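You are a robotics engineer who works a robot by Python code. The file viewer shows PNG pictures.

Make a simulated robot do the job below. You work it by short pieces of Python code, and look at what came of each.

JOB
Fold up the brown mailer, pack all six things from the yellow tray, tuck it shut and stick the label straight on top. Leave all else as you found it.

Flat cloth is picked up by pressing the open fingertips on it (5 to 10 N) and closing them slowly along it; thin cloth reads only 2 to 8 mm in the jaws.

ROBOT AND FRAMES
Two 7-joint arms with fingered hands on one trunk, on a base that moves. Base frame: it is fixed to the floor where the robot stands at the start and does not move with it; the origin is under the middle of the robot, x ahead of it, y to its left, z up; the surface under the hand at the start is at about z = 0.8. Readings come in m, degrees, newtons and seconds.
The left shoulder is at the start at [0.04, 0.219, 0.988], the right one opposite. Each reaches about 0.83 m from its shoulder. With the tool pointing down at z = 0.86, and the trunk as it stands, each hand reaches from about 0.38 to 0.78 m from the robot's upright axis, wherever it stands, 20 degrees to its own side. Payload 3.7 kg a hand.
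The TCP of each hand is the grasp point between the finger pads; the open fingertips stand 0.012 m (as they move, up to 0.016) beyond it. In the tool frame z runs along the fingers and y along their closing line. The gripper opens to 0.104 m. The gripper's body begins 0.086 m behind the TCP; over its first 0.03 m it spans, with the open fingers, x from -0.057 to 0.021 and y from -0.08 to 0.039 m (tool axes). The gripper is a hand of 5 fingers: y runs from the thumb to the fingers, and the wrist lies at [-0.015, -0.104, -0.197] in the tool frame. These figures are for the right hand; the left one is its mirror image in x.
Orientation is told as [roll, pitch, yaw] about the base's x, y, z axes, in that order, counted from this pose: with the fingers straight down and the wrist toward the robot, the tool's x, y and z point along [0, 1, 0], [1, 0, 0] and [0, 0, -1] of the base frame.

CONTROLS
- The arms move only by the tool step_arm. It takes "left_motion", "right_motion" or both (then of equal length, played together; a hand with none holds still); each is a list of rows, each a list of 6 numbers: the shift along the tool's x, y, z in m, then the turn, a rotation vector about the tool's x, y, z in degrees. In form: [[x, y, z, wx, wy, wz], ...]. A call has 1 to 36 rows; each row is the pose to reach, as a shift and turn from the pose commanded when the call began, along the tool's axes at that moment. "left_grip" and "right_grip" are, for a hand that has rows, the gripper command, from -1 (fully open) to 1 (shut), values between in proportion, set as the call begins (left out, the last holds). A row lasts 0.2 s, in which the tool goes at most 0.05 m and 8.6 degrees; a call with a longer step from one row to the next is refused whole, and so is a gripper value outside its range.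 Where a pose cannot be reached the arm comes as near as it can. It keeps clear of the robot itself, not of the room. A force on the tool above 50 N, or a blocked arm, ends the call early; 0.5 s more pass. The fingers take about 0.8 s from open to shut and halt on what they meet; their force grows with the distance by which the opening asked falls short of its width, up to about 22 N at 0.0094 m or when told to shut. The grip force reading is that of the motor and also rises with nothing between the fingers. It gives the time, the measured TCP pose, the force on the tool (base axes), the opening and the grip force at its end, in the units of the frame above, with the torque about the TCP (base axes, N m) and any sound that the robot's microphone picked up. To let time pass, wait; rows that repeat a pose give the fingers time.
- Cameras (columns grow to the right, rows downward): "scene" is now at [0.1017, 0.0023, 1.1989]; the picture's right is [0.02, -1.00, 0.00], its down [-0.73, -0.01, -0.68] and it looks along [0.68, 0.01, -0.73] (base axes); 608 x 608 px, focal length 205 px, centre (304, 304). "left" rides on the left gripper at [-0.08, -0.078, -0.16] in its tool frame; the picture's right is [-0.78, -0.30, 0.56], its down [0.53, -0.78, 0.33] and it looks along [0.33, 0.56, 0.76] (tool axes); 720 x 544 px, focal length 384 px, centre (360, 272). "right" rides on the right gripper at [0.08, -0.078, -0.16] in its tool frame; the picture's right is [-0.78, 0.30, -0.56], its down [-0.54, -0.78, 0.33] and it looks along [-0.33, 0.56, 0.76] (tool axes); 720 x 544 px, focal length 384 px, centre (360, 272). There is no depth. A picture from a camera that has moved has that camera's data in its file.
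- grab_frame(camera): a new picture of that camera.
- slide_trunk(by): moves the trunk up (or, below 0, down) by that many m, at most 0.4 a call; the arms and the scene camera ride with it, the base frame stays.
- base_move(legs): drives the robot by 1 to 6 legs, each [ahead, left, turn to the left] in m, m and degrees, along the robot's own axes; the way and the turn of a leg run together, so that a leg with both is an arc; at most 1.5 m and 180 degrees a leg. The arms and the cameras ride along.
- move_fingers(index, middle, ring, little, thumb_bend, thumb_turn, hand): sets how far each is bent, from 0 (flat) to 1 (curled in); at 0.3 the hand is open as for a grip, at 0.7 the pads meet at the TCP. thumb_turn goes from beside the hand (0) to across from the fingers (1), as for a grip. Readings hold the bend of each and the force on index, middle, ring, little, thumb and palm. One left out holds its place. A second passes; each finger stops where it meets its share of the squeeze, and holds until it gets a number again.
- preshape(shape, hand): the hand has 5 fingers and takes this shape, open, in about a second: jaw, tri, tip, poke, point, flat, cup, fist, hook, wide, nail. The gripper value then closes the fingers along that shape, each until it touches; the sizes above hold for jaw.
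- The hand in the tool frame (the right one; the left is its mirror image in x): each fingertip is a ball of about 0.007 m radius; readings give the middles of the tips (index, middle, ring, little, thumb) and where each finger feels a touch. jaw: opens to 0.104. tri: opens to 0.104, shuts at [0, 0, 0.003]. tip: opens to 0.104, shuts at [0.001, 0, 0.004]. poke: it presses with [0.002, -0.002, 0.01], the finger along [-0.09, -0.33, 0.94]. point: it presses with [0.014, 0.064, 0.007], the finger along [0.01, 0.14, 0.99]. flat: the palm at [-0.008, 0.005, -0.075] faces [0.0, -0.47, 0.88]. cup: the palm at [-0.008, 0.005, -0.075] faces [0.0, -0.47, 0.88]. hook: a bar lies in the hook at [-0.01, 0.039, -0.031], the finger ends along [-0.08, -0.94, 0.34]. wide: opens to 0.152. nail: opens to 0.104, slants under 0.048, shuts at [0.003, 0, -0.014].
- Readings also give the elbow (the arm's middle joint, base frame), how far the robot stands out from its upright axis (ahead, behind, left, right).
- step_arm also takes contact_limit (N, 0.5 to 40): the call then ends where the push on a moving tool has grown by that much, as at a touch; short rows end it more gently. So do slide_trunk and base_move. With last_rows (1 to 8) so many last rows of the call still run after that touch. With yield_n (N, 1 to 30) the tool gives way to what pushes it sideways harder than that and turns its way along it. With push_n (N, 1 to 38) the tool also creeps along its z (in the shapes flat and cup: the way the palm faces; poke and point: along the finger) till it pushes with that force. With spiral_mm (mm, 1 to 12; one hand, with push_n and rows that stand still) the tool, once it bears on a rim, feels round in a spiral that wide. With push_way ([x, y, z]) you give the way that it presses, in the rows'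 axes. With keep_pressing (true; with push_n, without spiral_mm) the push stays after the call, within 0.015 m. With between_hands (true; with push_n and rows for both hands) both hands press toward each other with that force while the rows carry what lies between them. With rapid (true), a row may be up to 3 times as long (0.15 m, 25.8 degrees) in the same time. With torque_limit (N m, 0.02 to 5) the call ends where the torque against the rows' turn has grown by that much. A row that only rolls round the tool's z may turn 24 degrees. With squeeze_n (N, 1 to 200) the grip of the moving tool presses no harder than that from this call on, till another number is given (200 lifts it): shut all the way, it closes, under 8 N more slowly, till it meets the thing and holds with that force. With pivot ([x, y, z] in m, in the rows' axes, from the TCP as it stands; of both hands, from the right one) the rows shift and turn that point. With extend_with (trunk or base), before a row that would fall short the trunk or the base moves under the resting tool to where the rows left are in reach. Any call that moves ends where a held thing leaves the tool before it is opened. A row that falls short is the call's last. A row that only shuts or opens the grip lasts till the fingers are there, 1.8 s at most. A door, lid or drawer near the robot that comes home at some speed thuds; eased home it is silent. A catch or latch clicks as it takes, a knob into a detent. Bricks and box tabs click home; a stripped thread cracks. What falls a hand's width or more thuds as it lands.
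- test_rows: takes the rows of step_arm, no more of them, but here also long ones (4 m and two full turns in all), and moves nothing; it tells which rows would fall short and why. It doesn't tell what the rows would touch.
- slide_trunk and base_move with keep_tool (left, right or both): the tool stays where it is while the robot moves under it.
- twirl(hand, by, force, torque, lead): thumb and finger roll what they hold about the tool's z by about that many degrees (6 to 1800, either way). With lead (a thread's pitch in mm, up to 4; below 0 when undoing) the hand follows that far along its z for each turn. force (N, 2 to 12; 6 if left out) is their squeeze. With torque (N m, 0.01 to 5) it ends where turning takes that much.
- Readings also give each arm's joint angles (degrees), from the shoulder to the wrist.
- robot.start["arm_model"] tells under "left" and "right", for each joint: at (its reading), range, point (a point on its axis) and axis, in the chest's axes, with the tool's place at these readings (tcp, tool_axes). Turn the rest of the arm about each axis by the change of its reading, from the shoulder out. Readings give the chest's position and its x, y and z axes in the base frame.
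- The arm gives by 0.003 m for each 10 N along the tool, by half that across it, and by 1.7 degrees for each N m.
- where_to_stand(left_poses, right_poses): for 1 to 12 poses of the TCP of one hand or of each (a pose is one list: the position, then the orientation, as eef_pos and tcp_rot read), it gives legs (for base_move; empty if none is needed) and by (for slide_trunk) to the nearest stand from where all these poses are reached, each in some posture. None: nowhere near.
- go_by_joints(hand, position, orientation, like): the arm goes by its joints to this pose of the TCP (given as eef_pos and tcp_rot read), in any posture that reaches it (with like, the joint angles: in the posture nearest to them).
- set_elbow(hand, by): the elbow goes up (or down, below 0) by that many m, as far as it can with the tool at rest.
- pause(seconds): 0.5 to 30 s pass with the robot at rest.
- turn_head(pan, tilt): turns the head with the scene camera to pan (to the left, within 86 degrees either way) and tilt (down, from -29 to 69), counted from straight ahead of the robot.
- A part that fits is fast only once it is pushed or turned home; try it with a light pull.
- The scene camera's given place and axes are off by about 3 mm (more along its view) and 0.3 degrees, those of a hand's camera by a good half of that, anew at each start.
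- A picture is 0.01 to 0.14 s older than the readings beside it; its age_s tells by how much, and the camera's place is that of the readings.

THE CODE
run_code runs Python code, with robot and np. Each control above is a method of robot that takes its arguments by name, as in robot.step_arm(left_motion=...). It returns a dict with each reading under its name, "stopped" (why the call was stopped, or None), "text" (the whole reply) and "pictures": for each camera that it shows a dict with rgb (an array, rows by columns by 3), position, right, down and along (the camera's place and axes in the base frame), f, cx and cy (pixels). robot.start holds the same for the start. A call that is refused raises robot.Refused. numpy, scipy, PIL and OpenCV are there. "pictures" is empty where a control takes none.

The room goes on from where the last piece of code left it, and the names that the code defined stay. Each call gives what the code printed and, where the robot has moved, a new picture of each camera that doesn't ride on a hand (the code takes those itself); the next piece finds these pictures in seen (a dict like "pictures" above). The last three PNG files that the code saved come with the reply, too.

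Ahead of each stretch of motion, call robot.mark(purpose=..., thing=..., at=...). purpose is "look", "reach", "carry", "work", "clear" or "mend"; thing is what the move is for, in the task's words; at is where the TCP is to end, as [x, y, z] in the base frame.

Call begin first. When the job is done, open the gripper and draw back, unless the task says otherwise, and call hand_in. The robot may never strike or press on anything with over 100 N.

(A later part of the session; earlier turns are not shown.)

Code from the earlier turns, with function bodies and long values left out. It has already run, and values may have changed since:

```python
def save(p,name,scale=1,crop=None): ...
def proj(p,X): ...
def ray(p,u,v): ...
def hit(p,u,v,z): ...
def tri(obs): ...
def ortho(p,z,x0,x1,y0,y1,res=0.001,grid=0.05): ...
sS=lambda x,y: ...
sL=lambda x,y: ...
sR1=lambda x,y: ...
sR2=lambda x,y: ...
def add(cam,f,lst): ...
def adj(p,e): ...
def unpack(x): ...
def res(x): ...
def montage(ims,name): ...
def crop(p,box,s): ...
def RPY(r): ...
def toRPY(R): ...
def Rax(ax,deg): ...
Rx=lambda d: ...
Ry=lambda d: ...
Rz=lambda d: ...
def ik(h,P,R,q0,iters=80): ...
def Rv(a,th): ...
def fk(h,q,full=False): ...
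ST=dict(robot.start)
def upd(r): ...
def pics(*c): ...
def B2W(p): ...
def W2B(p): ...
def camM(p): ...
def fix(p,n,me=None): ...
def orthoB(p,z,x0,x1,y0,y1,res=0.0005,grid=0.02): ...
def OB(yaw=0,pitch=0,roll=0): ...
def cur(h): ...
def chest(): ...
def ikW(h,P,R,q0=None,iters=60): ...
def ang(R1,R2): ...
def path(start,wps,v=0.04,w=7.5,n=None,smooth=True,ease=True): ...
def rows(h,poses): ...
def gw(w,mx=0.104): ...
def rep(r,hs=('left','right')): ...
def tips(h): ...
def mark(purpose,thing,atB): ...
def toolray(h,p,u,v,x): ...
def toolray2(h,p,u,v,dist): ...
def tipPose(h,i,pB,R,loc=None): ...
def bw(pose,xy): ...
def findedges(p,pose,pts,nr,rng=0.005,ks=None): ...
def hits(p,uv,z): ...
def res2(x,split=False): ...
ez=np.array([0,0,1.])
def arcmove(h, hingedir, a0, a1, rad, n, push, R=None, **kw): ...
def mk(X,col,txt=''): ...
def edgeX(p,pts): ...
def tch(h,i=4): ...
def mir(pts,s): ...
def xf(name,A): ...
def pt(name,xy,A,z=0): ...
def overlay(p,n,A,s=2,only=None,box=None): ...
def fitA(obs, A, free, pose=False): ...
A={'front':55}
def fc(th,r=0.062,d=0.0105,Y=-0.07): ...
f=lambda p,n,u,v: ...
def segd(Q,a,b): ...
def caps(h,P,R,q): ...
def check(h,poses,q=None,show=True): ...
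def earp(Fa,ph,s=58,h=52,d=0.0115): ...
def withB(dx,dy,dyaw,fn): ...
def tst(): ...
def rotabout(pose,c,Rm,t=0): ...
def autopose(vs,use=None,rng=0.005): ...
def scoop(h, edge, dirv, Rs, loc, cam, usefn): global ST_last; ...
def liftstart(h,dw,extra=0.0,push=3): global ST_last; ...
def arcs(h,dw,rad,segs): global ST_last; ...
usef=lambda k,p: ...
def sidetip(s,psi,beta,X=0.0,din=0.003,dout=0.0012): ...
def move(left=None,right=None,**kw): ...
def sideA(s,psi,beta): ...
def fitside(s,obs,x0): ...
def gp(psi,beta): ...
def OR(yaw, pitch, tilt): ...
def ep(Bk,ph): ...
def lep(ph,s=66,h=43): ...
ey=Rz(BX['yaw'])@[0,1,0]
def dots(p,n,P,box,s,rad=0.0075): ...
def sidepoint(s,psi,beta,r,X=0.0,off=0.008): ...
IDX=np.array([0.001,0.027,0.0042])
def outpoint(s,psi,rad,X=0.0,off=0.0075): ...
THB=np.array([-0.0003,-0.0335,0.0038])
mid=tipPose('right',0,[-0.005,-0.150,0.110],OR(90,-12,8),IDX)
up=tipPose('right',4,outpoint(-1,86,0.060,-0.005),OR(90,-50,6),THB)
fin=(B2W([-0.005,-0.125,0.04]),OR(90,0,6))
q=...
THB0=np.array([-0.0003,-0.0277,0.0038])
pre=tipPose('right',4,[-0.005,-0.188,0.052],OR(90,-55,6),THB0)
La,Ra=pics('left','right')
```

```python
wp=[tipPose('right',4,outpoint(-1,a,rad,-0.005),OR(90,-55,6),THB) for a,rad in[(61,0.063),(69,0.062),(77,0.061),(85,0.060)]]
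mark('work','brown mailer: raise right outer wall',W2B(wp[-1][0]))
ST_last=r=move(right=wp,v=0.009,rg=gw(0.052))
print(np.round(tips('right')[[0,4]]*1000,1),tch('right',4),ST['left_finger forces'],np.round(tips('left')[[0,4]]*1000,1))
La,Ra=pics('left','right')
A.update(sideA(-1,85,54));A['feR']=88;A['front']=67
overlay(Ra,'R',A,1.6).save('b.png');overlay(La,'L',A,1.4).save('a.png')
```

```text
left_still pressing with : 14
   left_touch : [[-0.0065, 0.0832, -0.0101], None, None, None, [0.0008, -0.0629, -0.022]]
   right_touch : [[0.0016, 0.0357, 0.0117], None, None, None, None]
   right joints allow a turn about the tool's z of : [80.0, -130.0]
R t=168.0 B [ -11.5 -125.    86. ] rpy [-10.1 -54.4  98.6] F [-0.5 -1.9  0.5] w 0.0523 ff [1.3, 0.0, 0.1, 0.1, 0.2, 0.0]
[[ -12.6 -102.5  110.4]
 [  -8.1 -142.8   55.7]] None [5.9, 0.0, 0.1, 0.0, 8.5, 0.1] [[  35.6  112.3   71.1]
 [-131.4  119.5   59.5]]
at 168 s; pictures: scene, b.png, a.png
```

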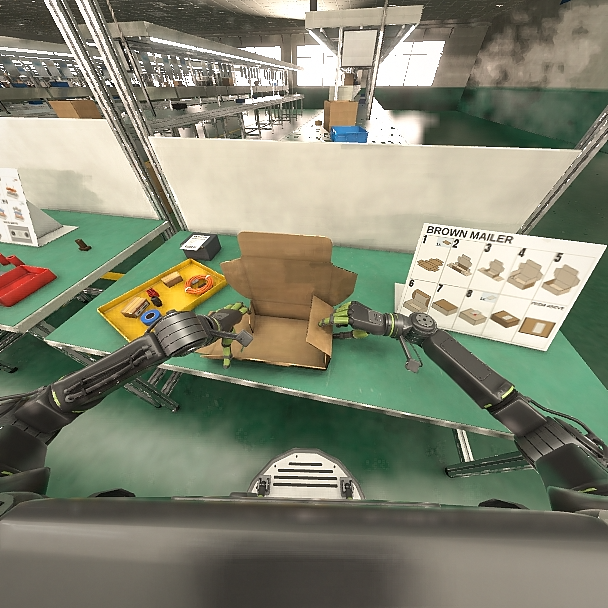

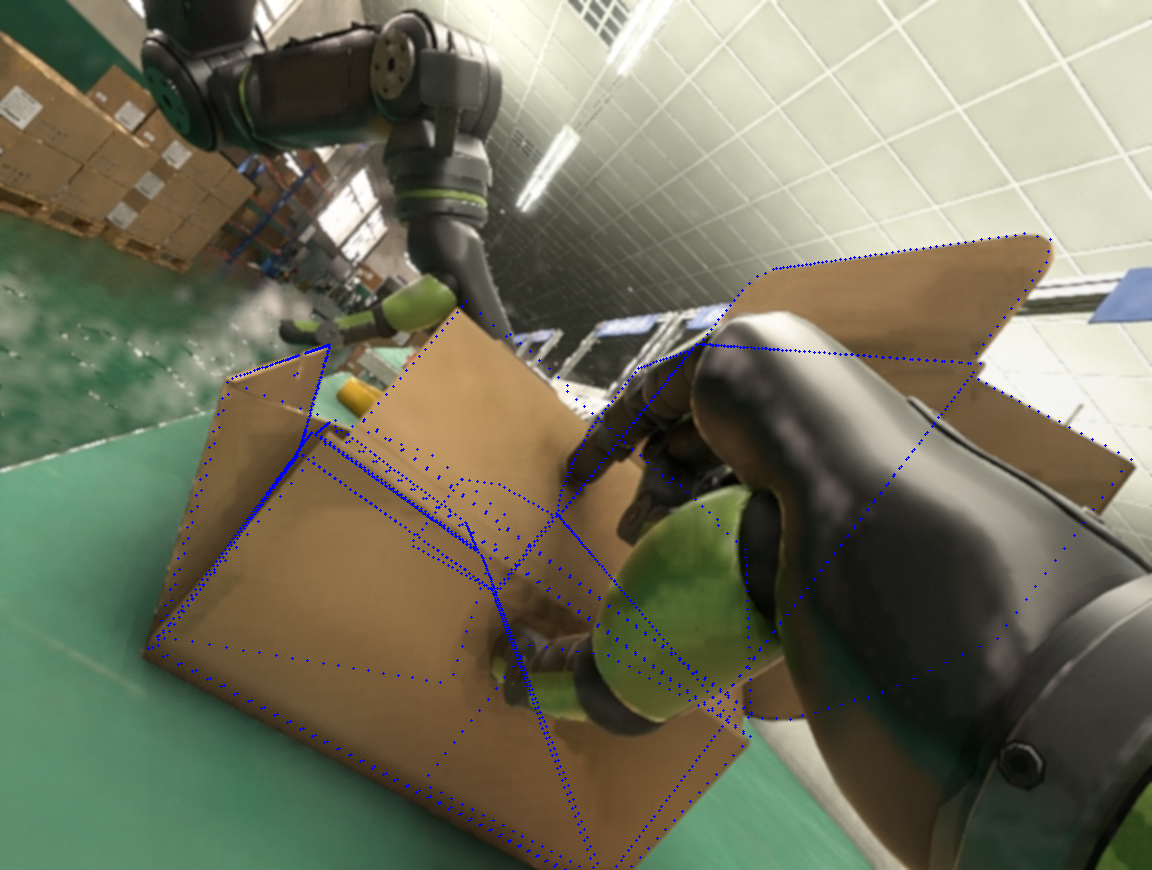

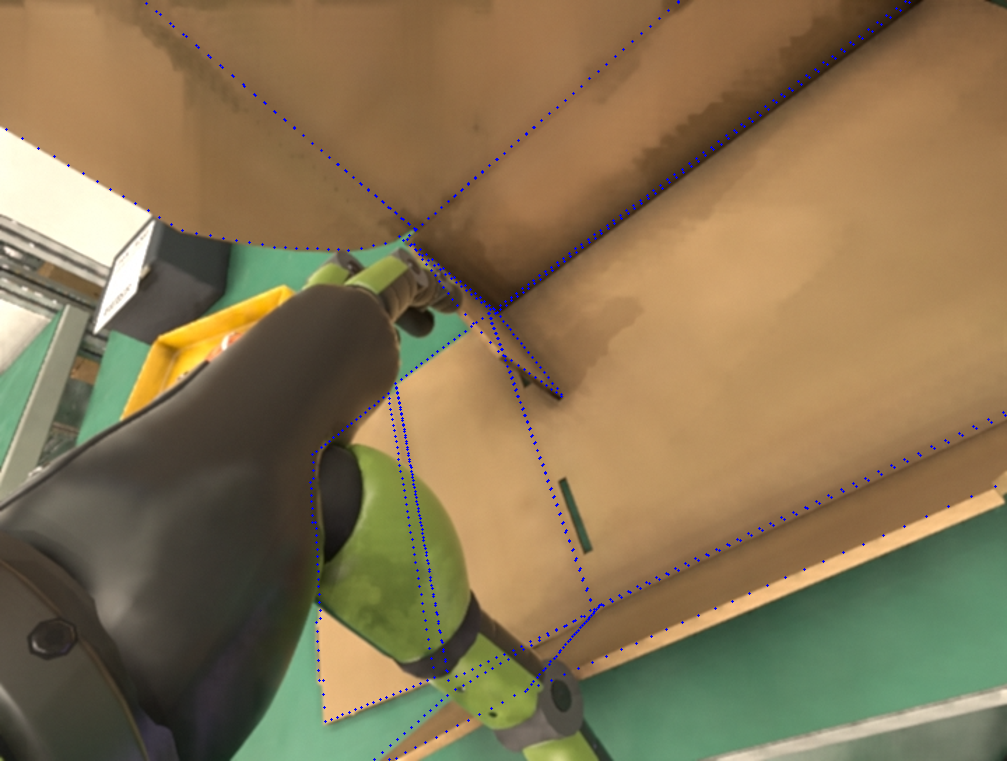

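```python
P,R=cur('left');c=B2W(tips('left')[0])
ps=[rotabout((P,R),c,Rax(ey,a)) for a in(1.8,3.8,5.5,6.5,6.5)]
mark('work','brown mailer: front wall upright',W2B(ps[-1][0]))
ST_last=r=move(left=ps,raw=True,push_n=8,push_way=[float(x) for x in R.T@-ez],keep_pressing=True)
print(np.round(tips('left')[[0,4]]*1000,1),tch('left',0))
La,Ra=pics('left','right')
overlay(La,'L',A,1.4).save('a.png');overlay(Ra,'R',A,5,box=(120,150,320,330),only=['front','feR']).save('b.png')
```

```text
left_still pressing with : 8
   left_touch : [[-0.006, 0.0874, -0.0101], None, None, None, None]
   right_touch : [[0.0032, 0.0362, 0.0117], None, None, None, None]
   left joints allow a turn about the tool's z of : [230.0, -100.0]
L t=169.4 B [-47.2 116.9  57.7] rpy [ 0.1  1.1 -0.1] F [-1.8  0.   9.8] w 0.1517 ff [9.8, 0.0, 0.0, 0.0, 0.0, 0.1]
[[  36.6  110.9   70.7]
 [-129.8  117.7   75. ]] [-0.2  3.9  4.5]
at 169 s; pictures: scene, a.png, b.png
```

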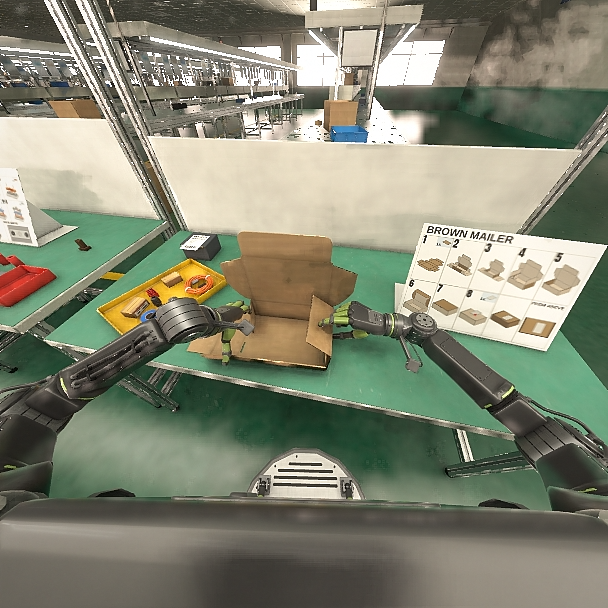

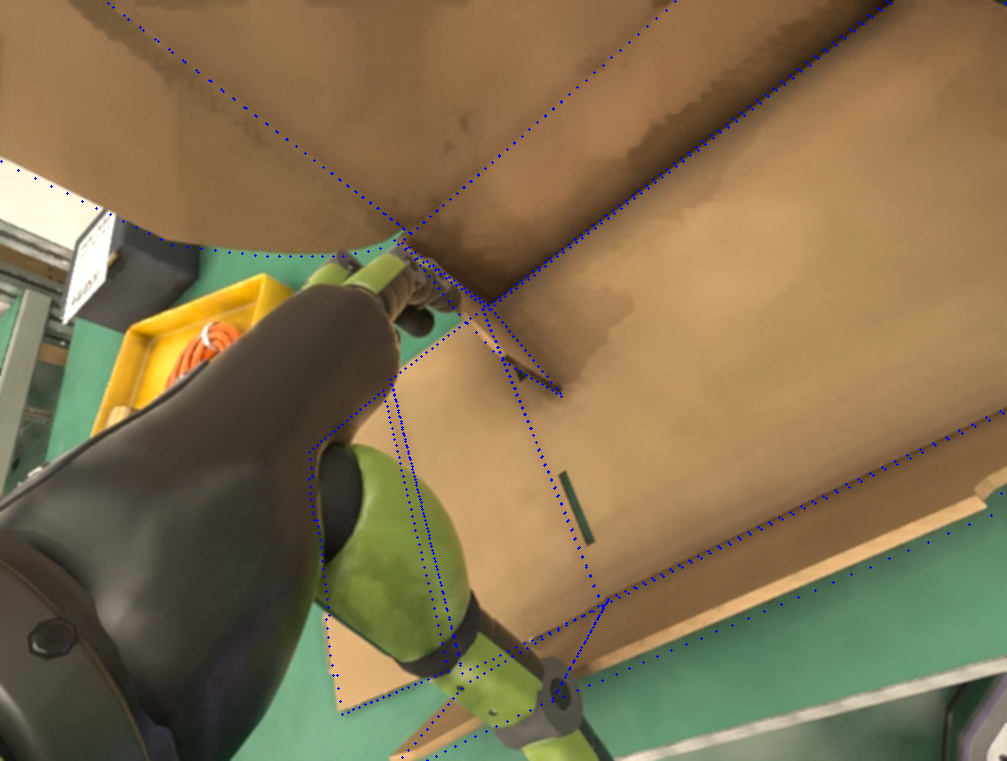

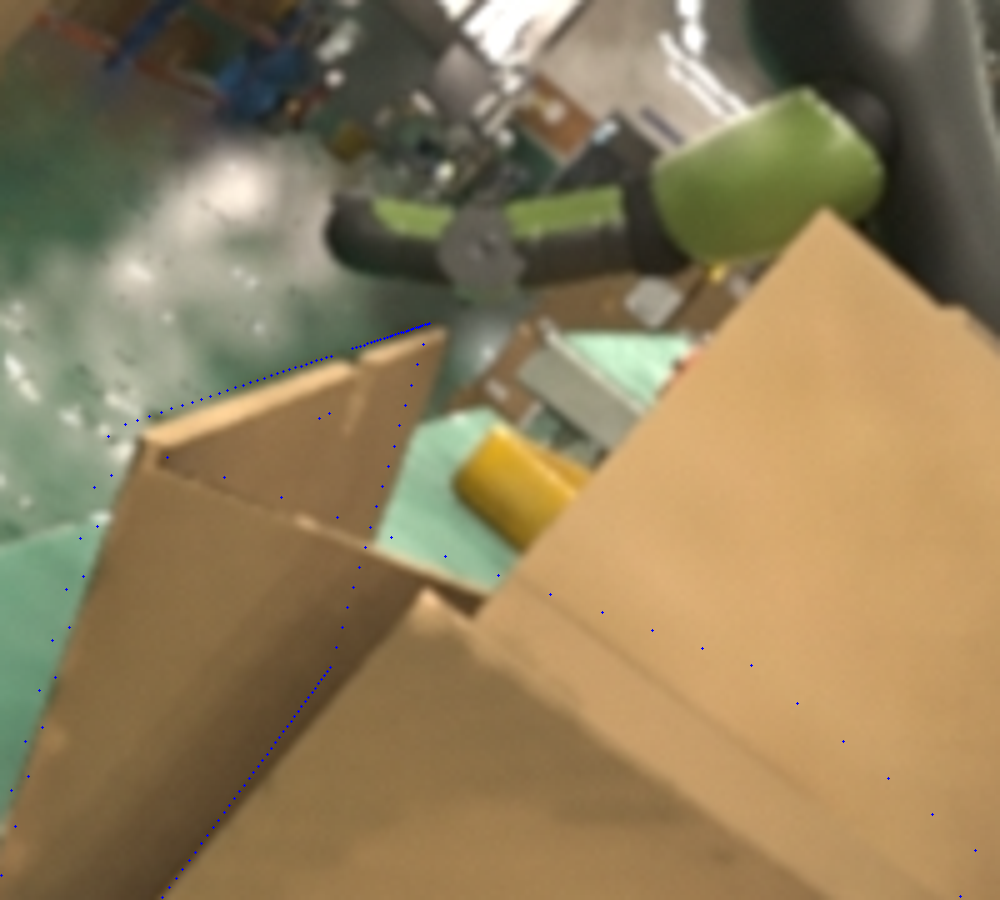

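```python
ST_last=r=upd(robot.move_fingers(thumb_bend=0.36,hand='left'));rep(r,['left'])
print(np.round(tips('left')[[0,4]]*1000,1),tch('left',4),ST['left_bend'],ST['left_fingertips'][4])
La,Ra=pics('left','right')
overlay(La,'L',A,1.4).save('a.png');overlay(Ra,'R',A,3,box=(80,120,420,460),only=['front','feR']).save('b.png')
```

```text
left_mean force : [-2.12, -1.37, 10.38]
   left_touch : [[-0.0052, 0.0863, -0.0103], None, None, None, None]
   right_mean force : [0.2, -0.68, 0.98]
   right_touch : [[0.0021, 0.0356, 0.0132], None, None, None, None]
L t=170.7 B [-47.4 116.6  58.2] rpy [ 0.1  0.9 -0.1] F [-3.2 -0.1 10. ] w 0.1265 ff [10.6, 0.1, 0.0, 0.1, 0.2, 0.0]
[[  36.   111.1   70.1]
 [-104.2  136.9   60.1]] None [0.14, 0.16, 0.13, 0.0, 0.32, 1.0] [0.0202, -0.0568, -0.001]
at 171 s; pictures: scene, a.png, b.png
```

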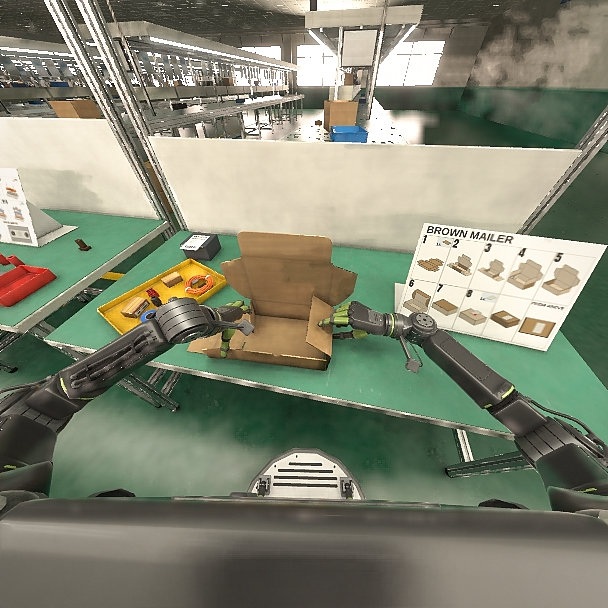

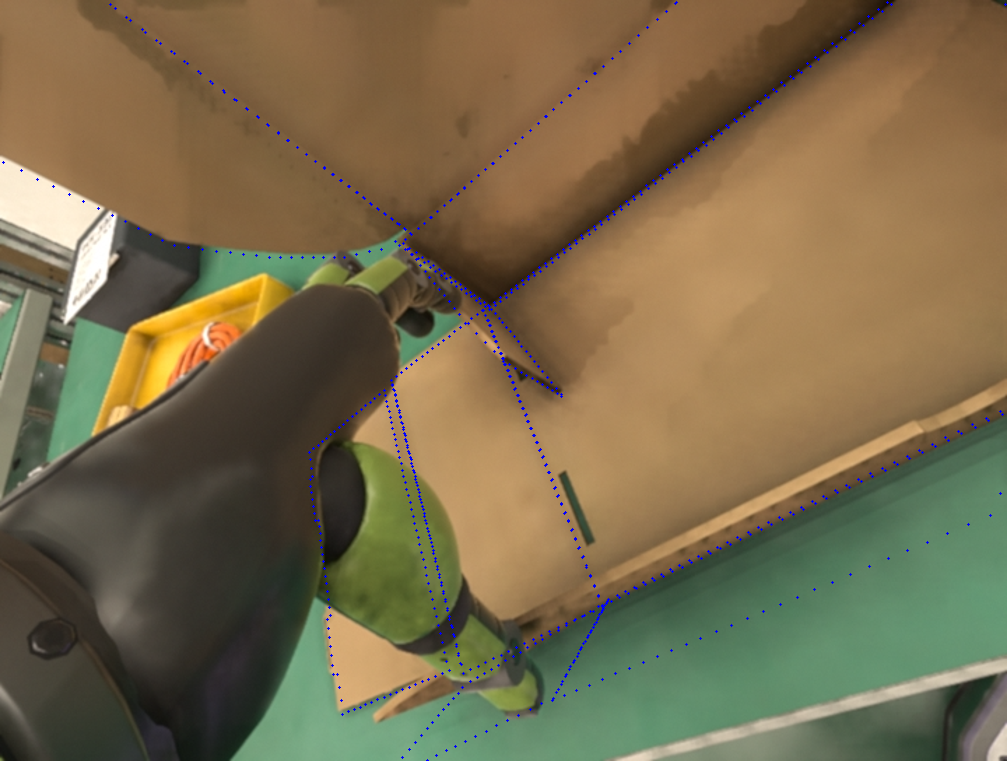

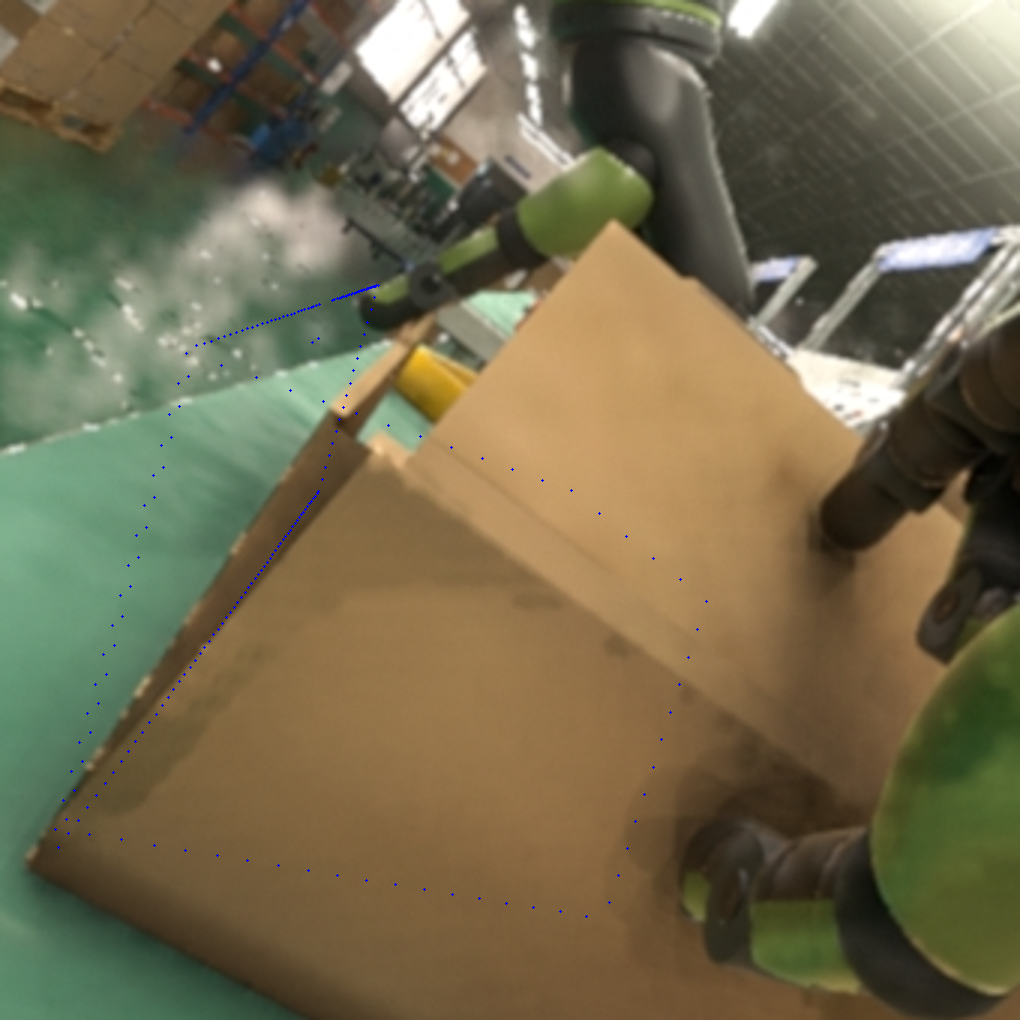

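```python
fitA([(Ra,'R','front',(-159.5,-125),193.3,256),(La,'L','front',(-159.5,11),920/1.4,428/1.4)],A,['front'])
fitside(-1,[(Ra,'R','out',(-85.5,204),80+375/3,120+445/3),(Ra,'R','in',(-78.5,283.5),80+613/3,120+222/3)],[85,55])
c=fix(Ra,'R');print('front-right base corner',np.round(W2B(hit(c,80+28/3,120+862/3,0.8005))*1000,1))
print('O back top corner',np.round(proj(c,B2W(pt('outR',(85.5,-204),A,-0.0024))),1))
overlay(Ra,'R',A,1.6).save('b.png')
Sa,=pics('scene');crop(Sa,(180,220,380,390),5).save('a.png')
```

```text
fit {'front': np.float64(83.0), 'feR': 88, 'feL': np.float64(-4.1), 'beR': 92, 'outR': 85, 'rollR': 27.0, 'inR': 27.0, 'back': np.float64(91.7), 'beL': np.float64(102.6), 'lid': np.float64(-0.5)} {'o': array([0.36919023, 0.13330227, 0.803     ]), 'yaw': np.float64(20.343383376606795)} res [2.3 0.8 0.7 1.6]
psi,beta [83.4 61.6] [4.1 2.4 0.9 0.9]
front-right base corner [ -85.9 -128.3   -2.5]
O back top corner [473.1 465.2]
at 171 s; pictures: b.png, a.png
```

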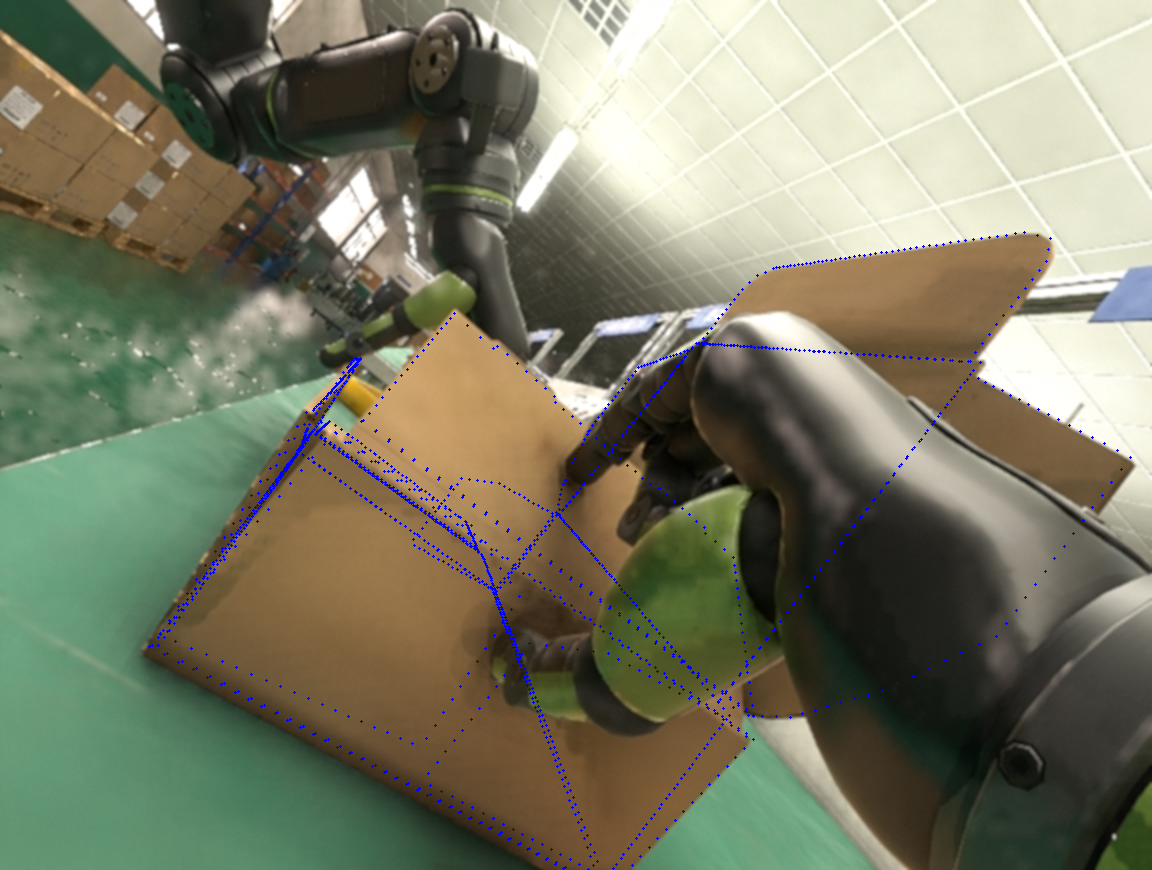

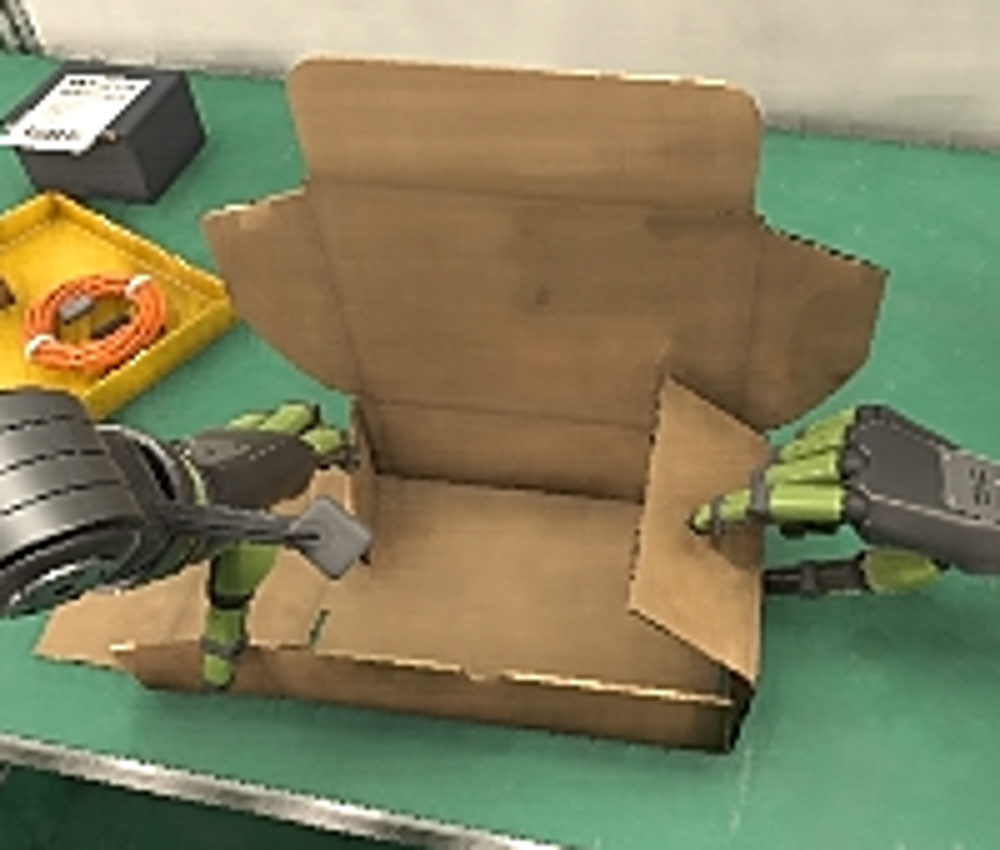

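```python
mark('work','brown mailer: front wall upright',W2B(cur('left')[0]))
ST_last=r=upd(robot.move_fingers(thumb_bend=0.42,hand='left'));rep(r,['left'])
print(np.round(tips('left')[[0,4]]*1000,1),tch('left',4),ST['left_bend'])
La,Ra=pics('left','right')
THB=np.array(ST['right_fingertips'][4]);print(THB)
overlay(Ra,'R',A,3,box=(80,120,420,460),only=['front','feR']).save('b.png');overlay(La,'L',A,1.4).save('a.png')
```

```text
left_mean force : [-2.55, -1.83, 10.53]
   left_touch : [[-0.0057, 0.086, -0.0097], None, None, None, [0.0216, -0.0422, -0.0089]]
   right_mean force : [0.58, -0.38, 0.81]
   right_touch : [[0.0033, 0.0362, 0.0118], None, None, None, None]
L t=172.1 B [-47.4 116.9  58.2] rpy [ 0.1  0.9 -0.1] F [-3.1  0.5  9.4] w 0.125 ff [10.4, 0.1, 0.0, 0.0, 0.9, 0.0]
[[  36.   111.4   70.1]
 [-101.5  143.5   62.3]] [-4.9 12.  -5.7] [0.14, 0.16, 0.13, 0.0, 0.02, 1.0]
[-0.0002 -0.0352  0.003 ]
at 172 s; pictures: scene, b.png, a.png
```

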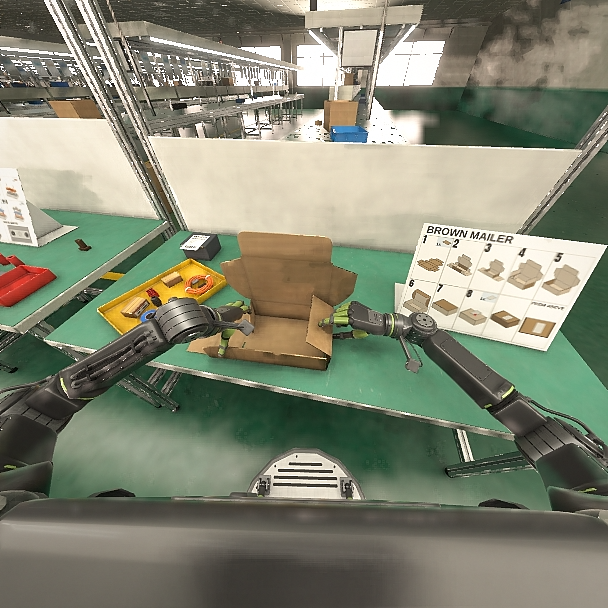

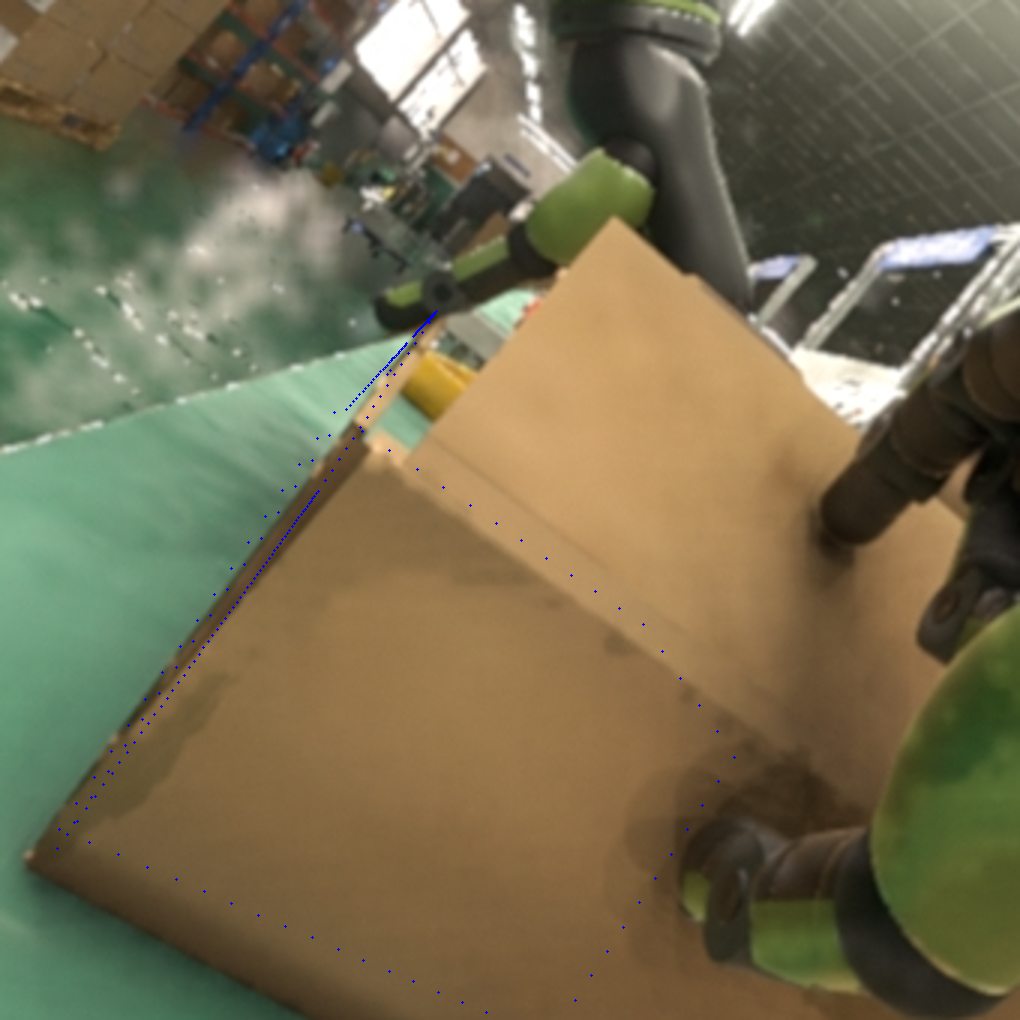

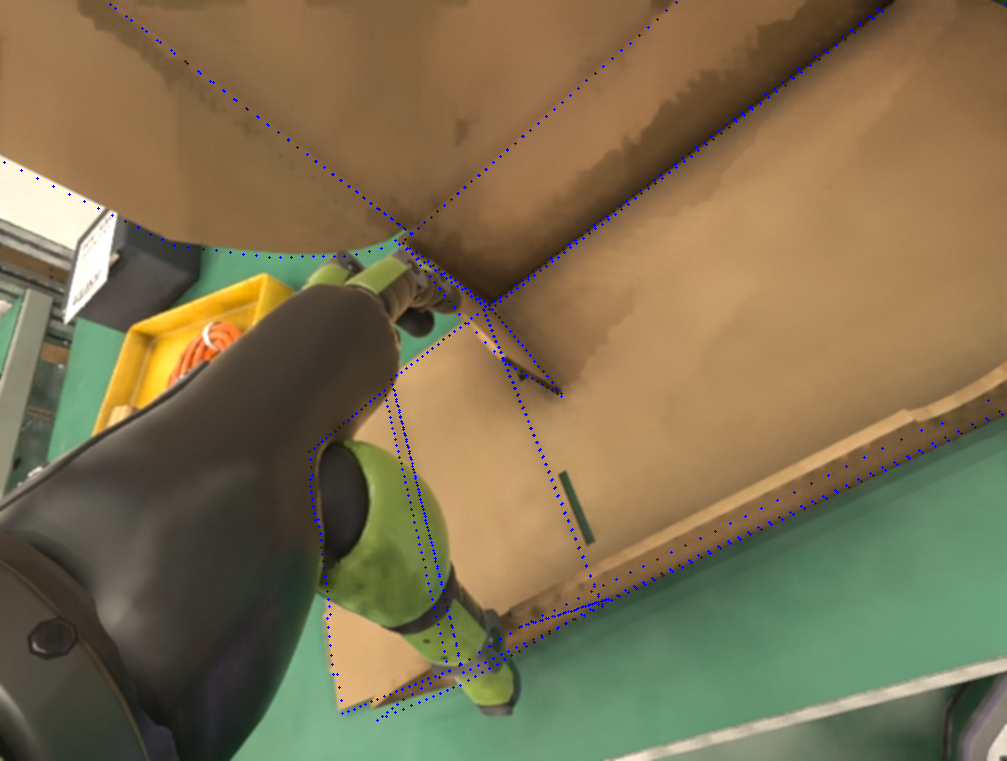

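```python
A['front']=86.3
wp=[tipPose('right',4,[-0.005,y,z],OR(90,th,6),THB) for y,z,th in[(-0.1375,0.056,-48),(-0.1365,0.053,-34),(-0.1365,0.049,-20)]]
mark('work','brown mailer: roll right inner wall',W2B(wp[-1][0]))
ST_last=r=move(right=wp,v=0.012,w=5)
print(np.round(tips('right')[[0,4]]*1000,1),tch('right',4),tch('right',0),ST['left_finger forces'],np.round(tips('left')[[0,4]]*1000,1))
La,Ra,Sa=pics('left','right','scene')
A.update(sideA(-1,90,105));A['feR']=90
overlay(Ra,'R',A,1.6).save('b.png');crop(Sa,(180,220,380,390),5).save('a.png')
```

```text
left_touch : [[-0.0047, 0.0852, -0.0093], None, None, None, [0.0223, -0.0422, -0.0101]]
   right_touch : [[0.0016, 0.0327, 0.0098], None, None, None, [-0.0001, -0.0285, 0.0049]]
   right joints allow a turn about the tool's z of : [120.0, -160.0]
R t=174.0 B [  -4.9 -105.3   65.6] rpy [ -6.5 -19.9  91.8] F [-0.4 -2.   2.7] w 0.0522 ff [2.7, 0.1, 0.0, 0.0, 1.5, 0.0]
[[  -5.1  -72.7   73. ]
 [  -3.2 -135.7   51. ]] [0.3 5.1 1.5] [ 1.9 -0.4  5.6] [10.0, 0.0, 0.0, 0.0, 0.9, 0.0] [[  35.9  111.6   70.1]
 [-101.5  143.7   62.3]]
at 174 s; pictures: scene, b.png, a.png
```

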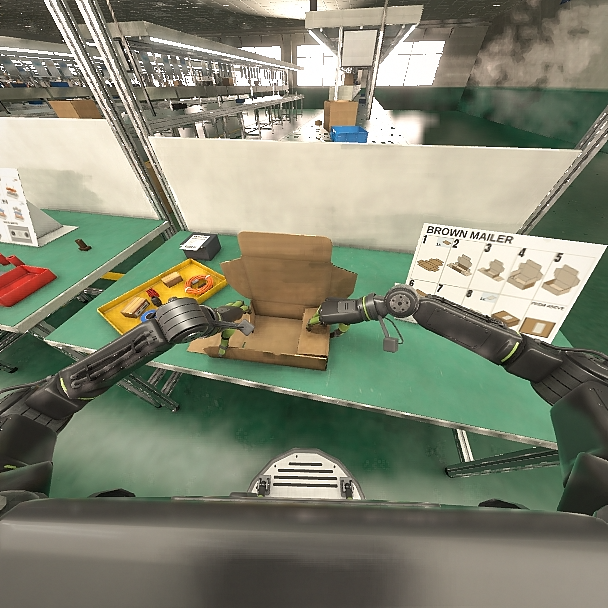

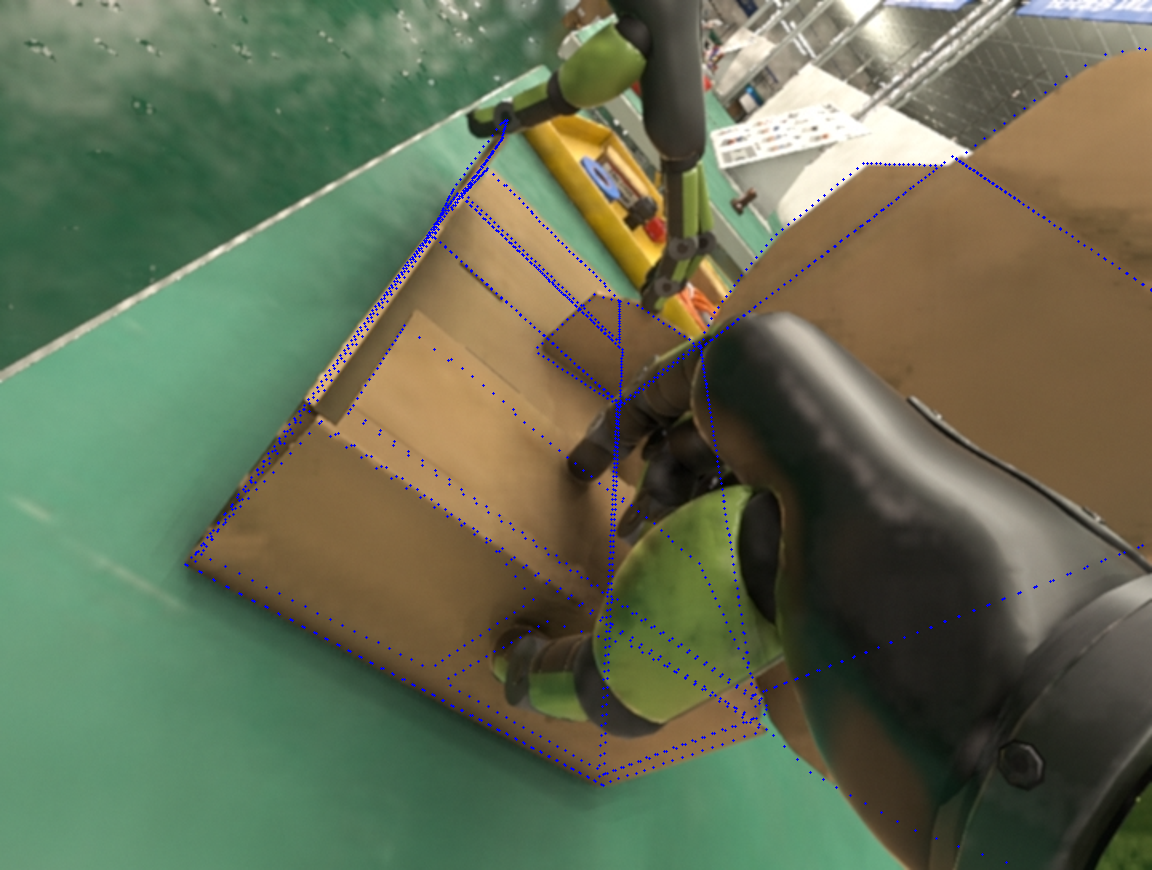

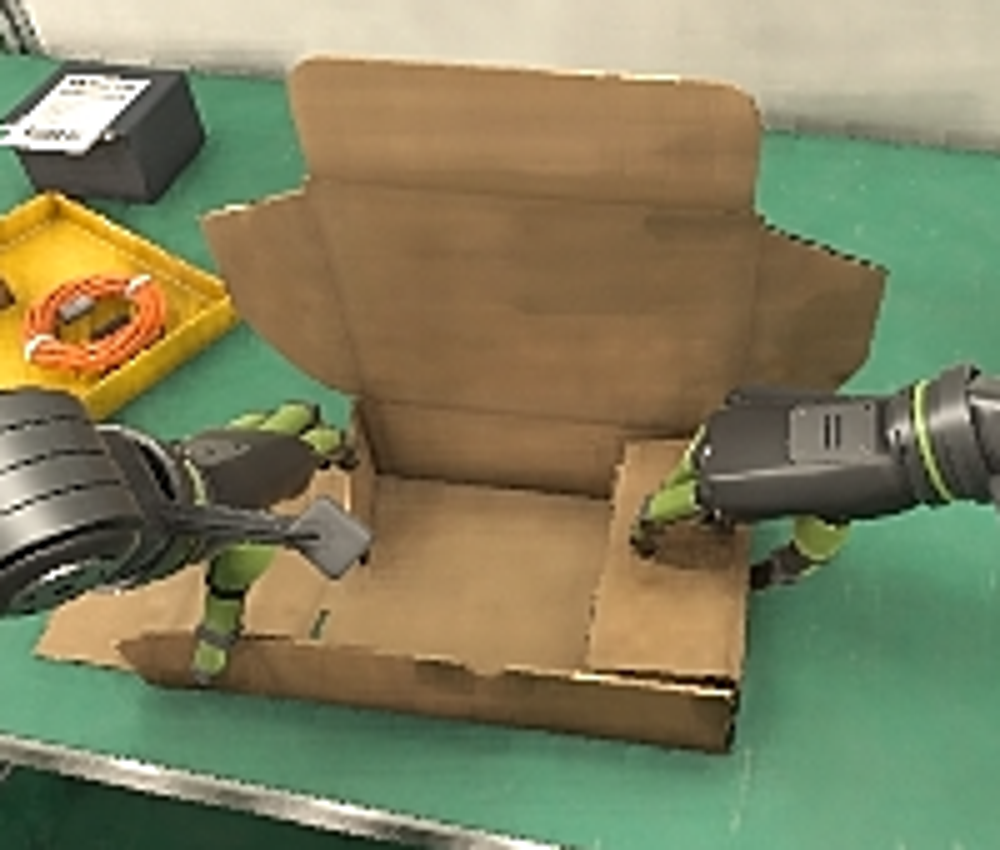

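```python
wp=[tipPose('right',4,[-0.003,-0.136,0.044],OR(90,-4,6),THB)]
mark('work','brown mailer: roll right inner wall',W2B(wp[-1][0]))
ST_last=r=move(right=wp,v=0.012,w=5,quiet=True)
print(np.round(tips('right')[[0,4]]*1000,1),ST['right_finger forces'],ST['right_bend'])
ST_last=r=upd(robot.move_fingers(index=0.70,hand='right'));rep(r,['right'])
print(np.round(tips('right')[[0,4]]*1000,1),tch('right',4),tch('right',0),ST['right_bend'],ST['left_finger forces'])
La,Ra,Sa=pics('left','right','scene')
overlay(Ra,'R',A,1.6,only=['base','front','outR']).save('b.png');crop(Sa,(180,220,380,390),5).save('a.png')
```

```text
[[  -3.1  -67.9   48.5]
 [  -4.7 -136.4   44.1]] [2.2, 0.0, 0.0, 0.1, 3.0, 0.0] [0.5, 0.93, 0.95, 0.96, 0.47, 1.0]
   left_mean force : [-2.62, -0.85, 10.91]
   left_touch : [[-0.0051, 0.086, -0.0098], None, None, None, [0.0218, -0.0424, -0.0096]]
   right_mean force : [1.47, -2.07, 4.18]
   right_touch : [[0.0041, 0.0271, 0.0087], None, None, None, [0.0011, -0.0299, 0.0038]]
R t=176.5 B [  -2.6 -102.    50. ] rpy [-6.3 -3.7 90.5] F [ 1.7 -1.6  3.4] w 0.0508 ff [2.1, 0.1, 0.0, 0.0, 3.8, 0.0]
[[  -6.8  -71.    46.6]
 [  -3.5 -136.5   43.4]] [-0.5  5.  -0.4] [-0.4 -3.6  3.8] [0.51, 0.93, 0.95, 0.96, 0.46, 0.99] [10.2, 0.0, 0.1, 0.0, 1.2, 0.0]
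at 177 s; pictures: scene, b.png, a.png
```

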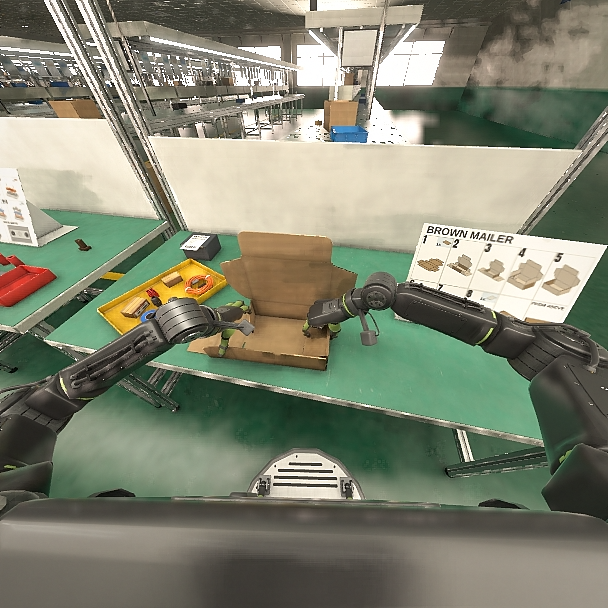

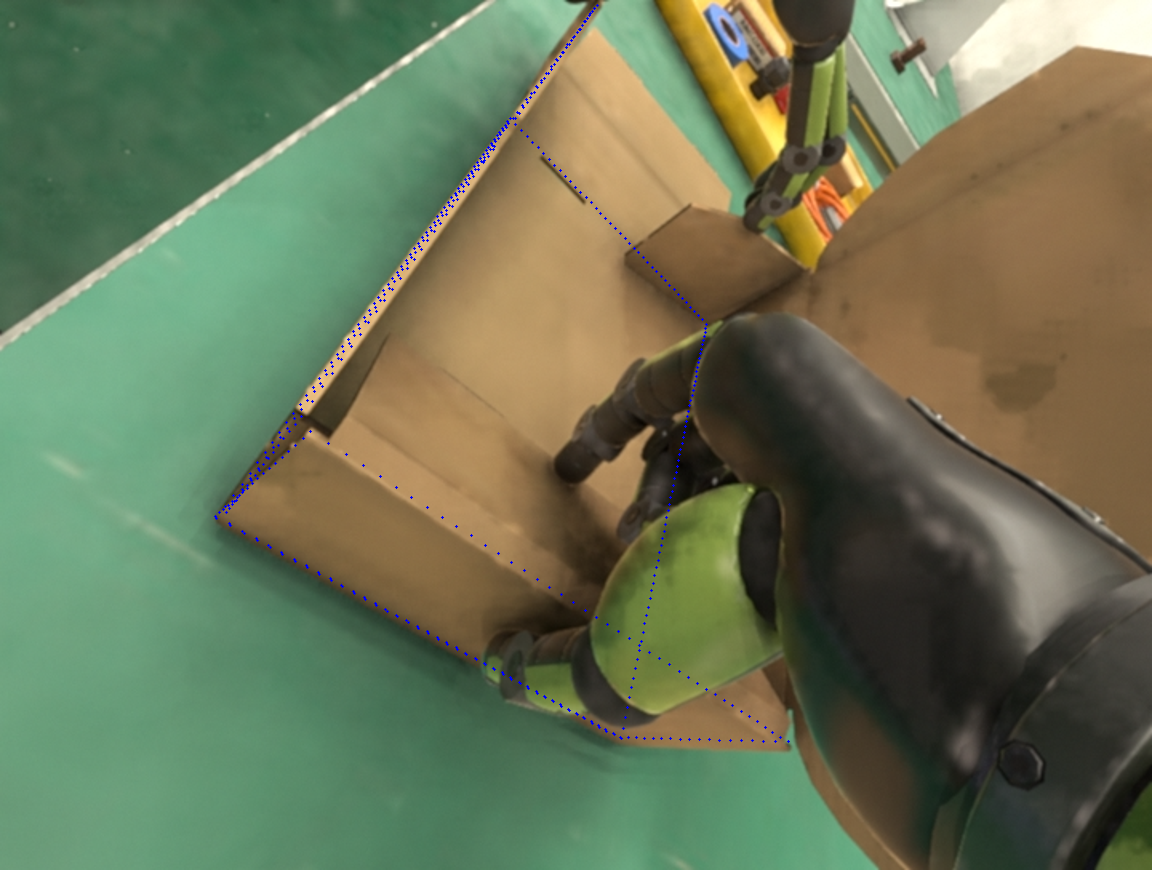

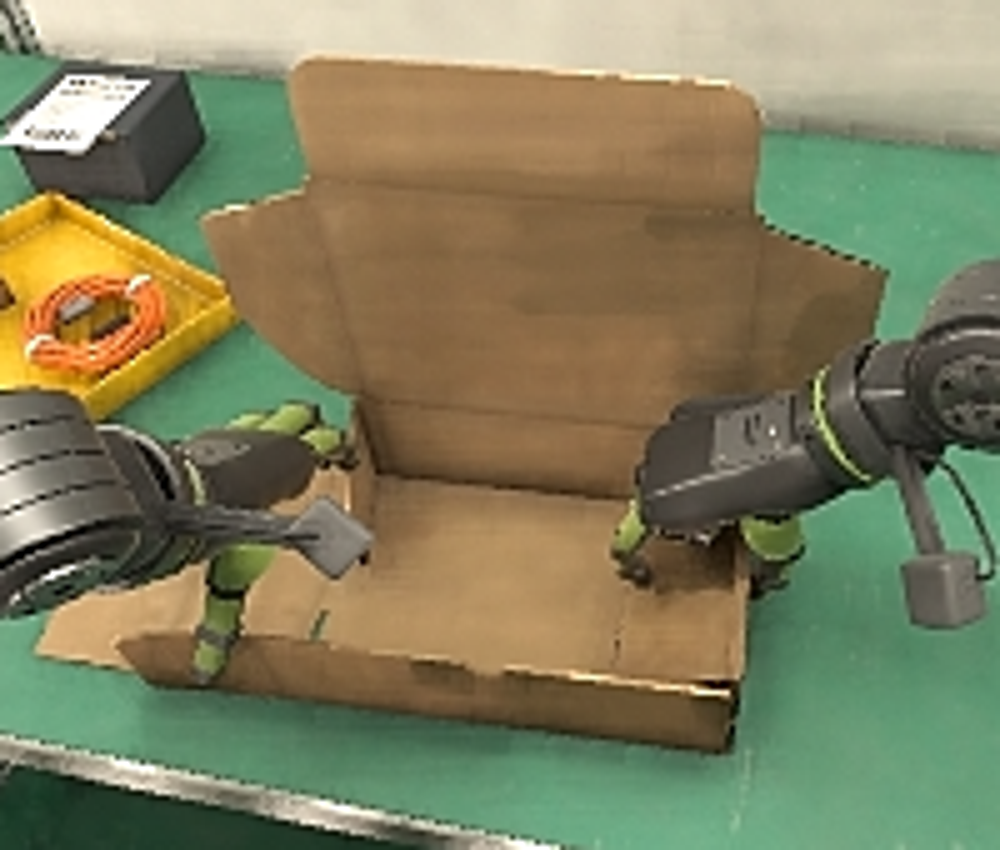

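```python
ST_last=r=upd(robot.pause(seconds=2.0));rep(r,['right'])
print(np.round(tips('right')[[0,4]]*1000,1),tch('right',4),tch('right',0),ST['right_bend'],ST['left_finger forces'])
```

```text
left_mean force : [-2.7, -1.09, 10.98]
   left_touch : [[-0.0057, 0.0852, -0.0097], None, None, None, [0.0218, -0.0424, -0.0098]]
   right_mean force : [1.75, -1.99, 3.75]
   right_touch : [[0.0044, 0.0266, 0.0093], None, None, None, [0.0014, -0.0287, 0.004]]
R t=178.5 B [  -2.6 -102.    50.1] rpy [-6.3 -3.7 90.5] F [ 1.5 -2.3  2.8] w 0.0508 ff [2.0, 0.1, 0.0, 0.0, 3.9, 0.1]
[[  -6.8  -71.    46.7]
 [  -3.5 -136.5   43.5]] [-0.2  6.2 -0.2] [-0.1 -4.1  4.4] [0.51, 0.93, 0.95, 0.96, 0.46, 0.99] [10.3, 0.1, 0.0, 0.0, 1.0, 0.0]
at 179 s; pictures: scene
```

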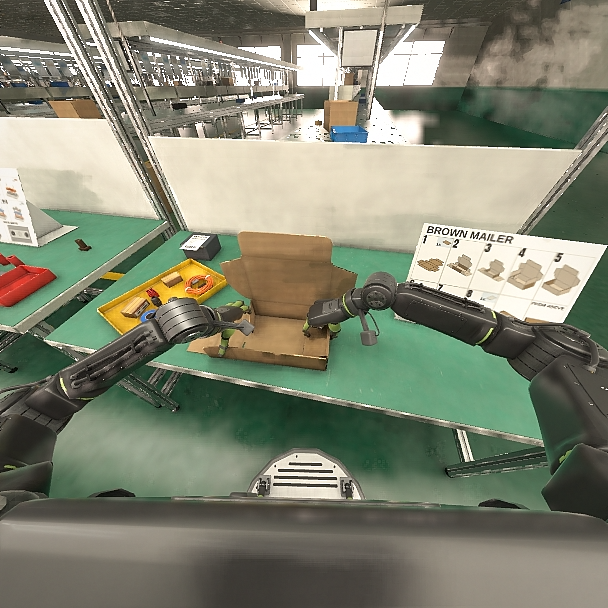

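```python
P,R=cur('right')
mark('work','brown mailer: press right inner wall against the ears',W2B(P-ey*0.02))
ST_last=r=move(right=[(P-ey*0.001*(k+1),R) for k in range(8)],raw=True,rg=1,squeeze_n=8)
print(np.round(tips('right')[[0,4]]*1000,1),tch('right',4),tch('right',0),ST['right_bend'],ST['left_finger forces'])
La,Ra,Sa=pics('left','right','scene')
overlay(Ra,'R',A,1.6,only=['base','front','outR']).save('b.png')
```

```text
left_touch : [[-0.0043, 0.0852, -0.0101], None, None, None, [0.0223, -0.0414, -0.0117]]
   right_touch : [[0.0014, 0.0156, 0.0065], None, None, None, [-0.0005, -0.0215, 0.0031]]
   right joints allow a turn about the tool's z of : [110.0, -170.0]
R t=180.4 B [  -4.  -108.1   47.9] rpy [-6.1 -3.6 90.7] F [-0.2 -3.8  0.2] w 0.0334 ff [3.0, 0.1, 0.1, 0.1, 6.1, 0.1]
[[  -5.2  -89.    45.3]
 [  -3.7 -135.9   43.2]] [-0.8  6.6  0.2] [ 0.  -3.3  2.8] [0.61, 1.0, 1.0, 1.0, 0.55, 1.0] [10.3, 0.1, 0.1, 0.0, 1.1, 0.1]
at 181 s; pictures: scene, b.png
```

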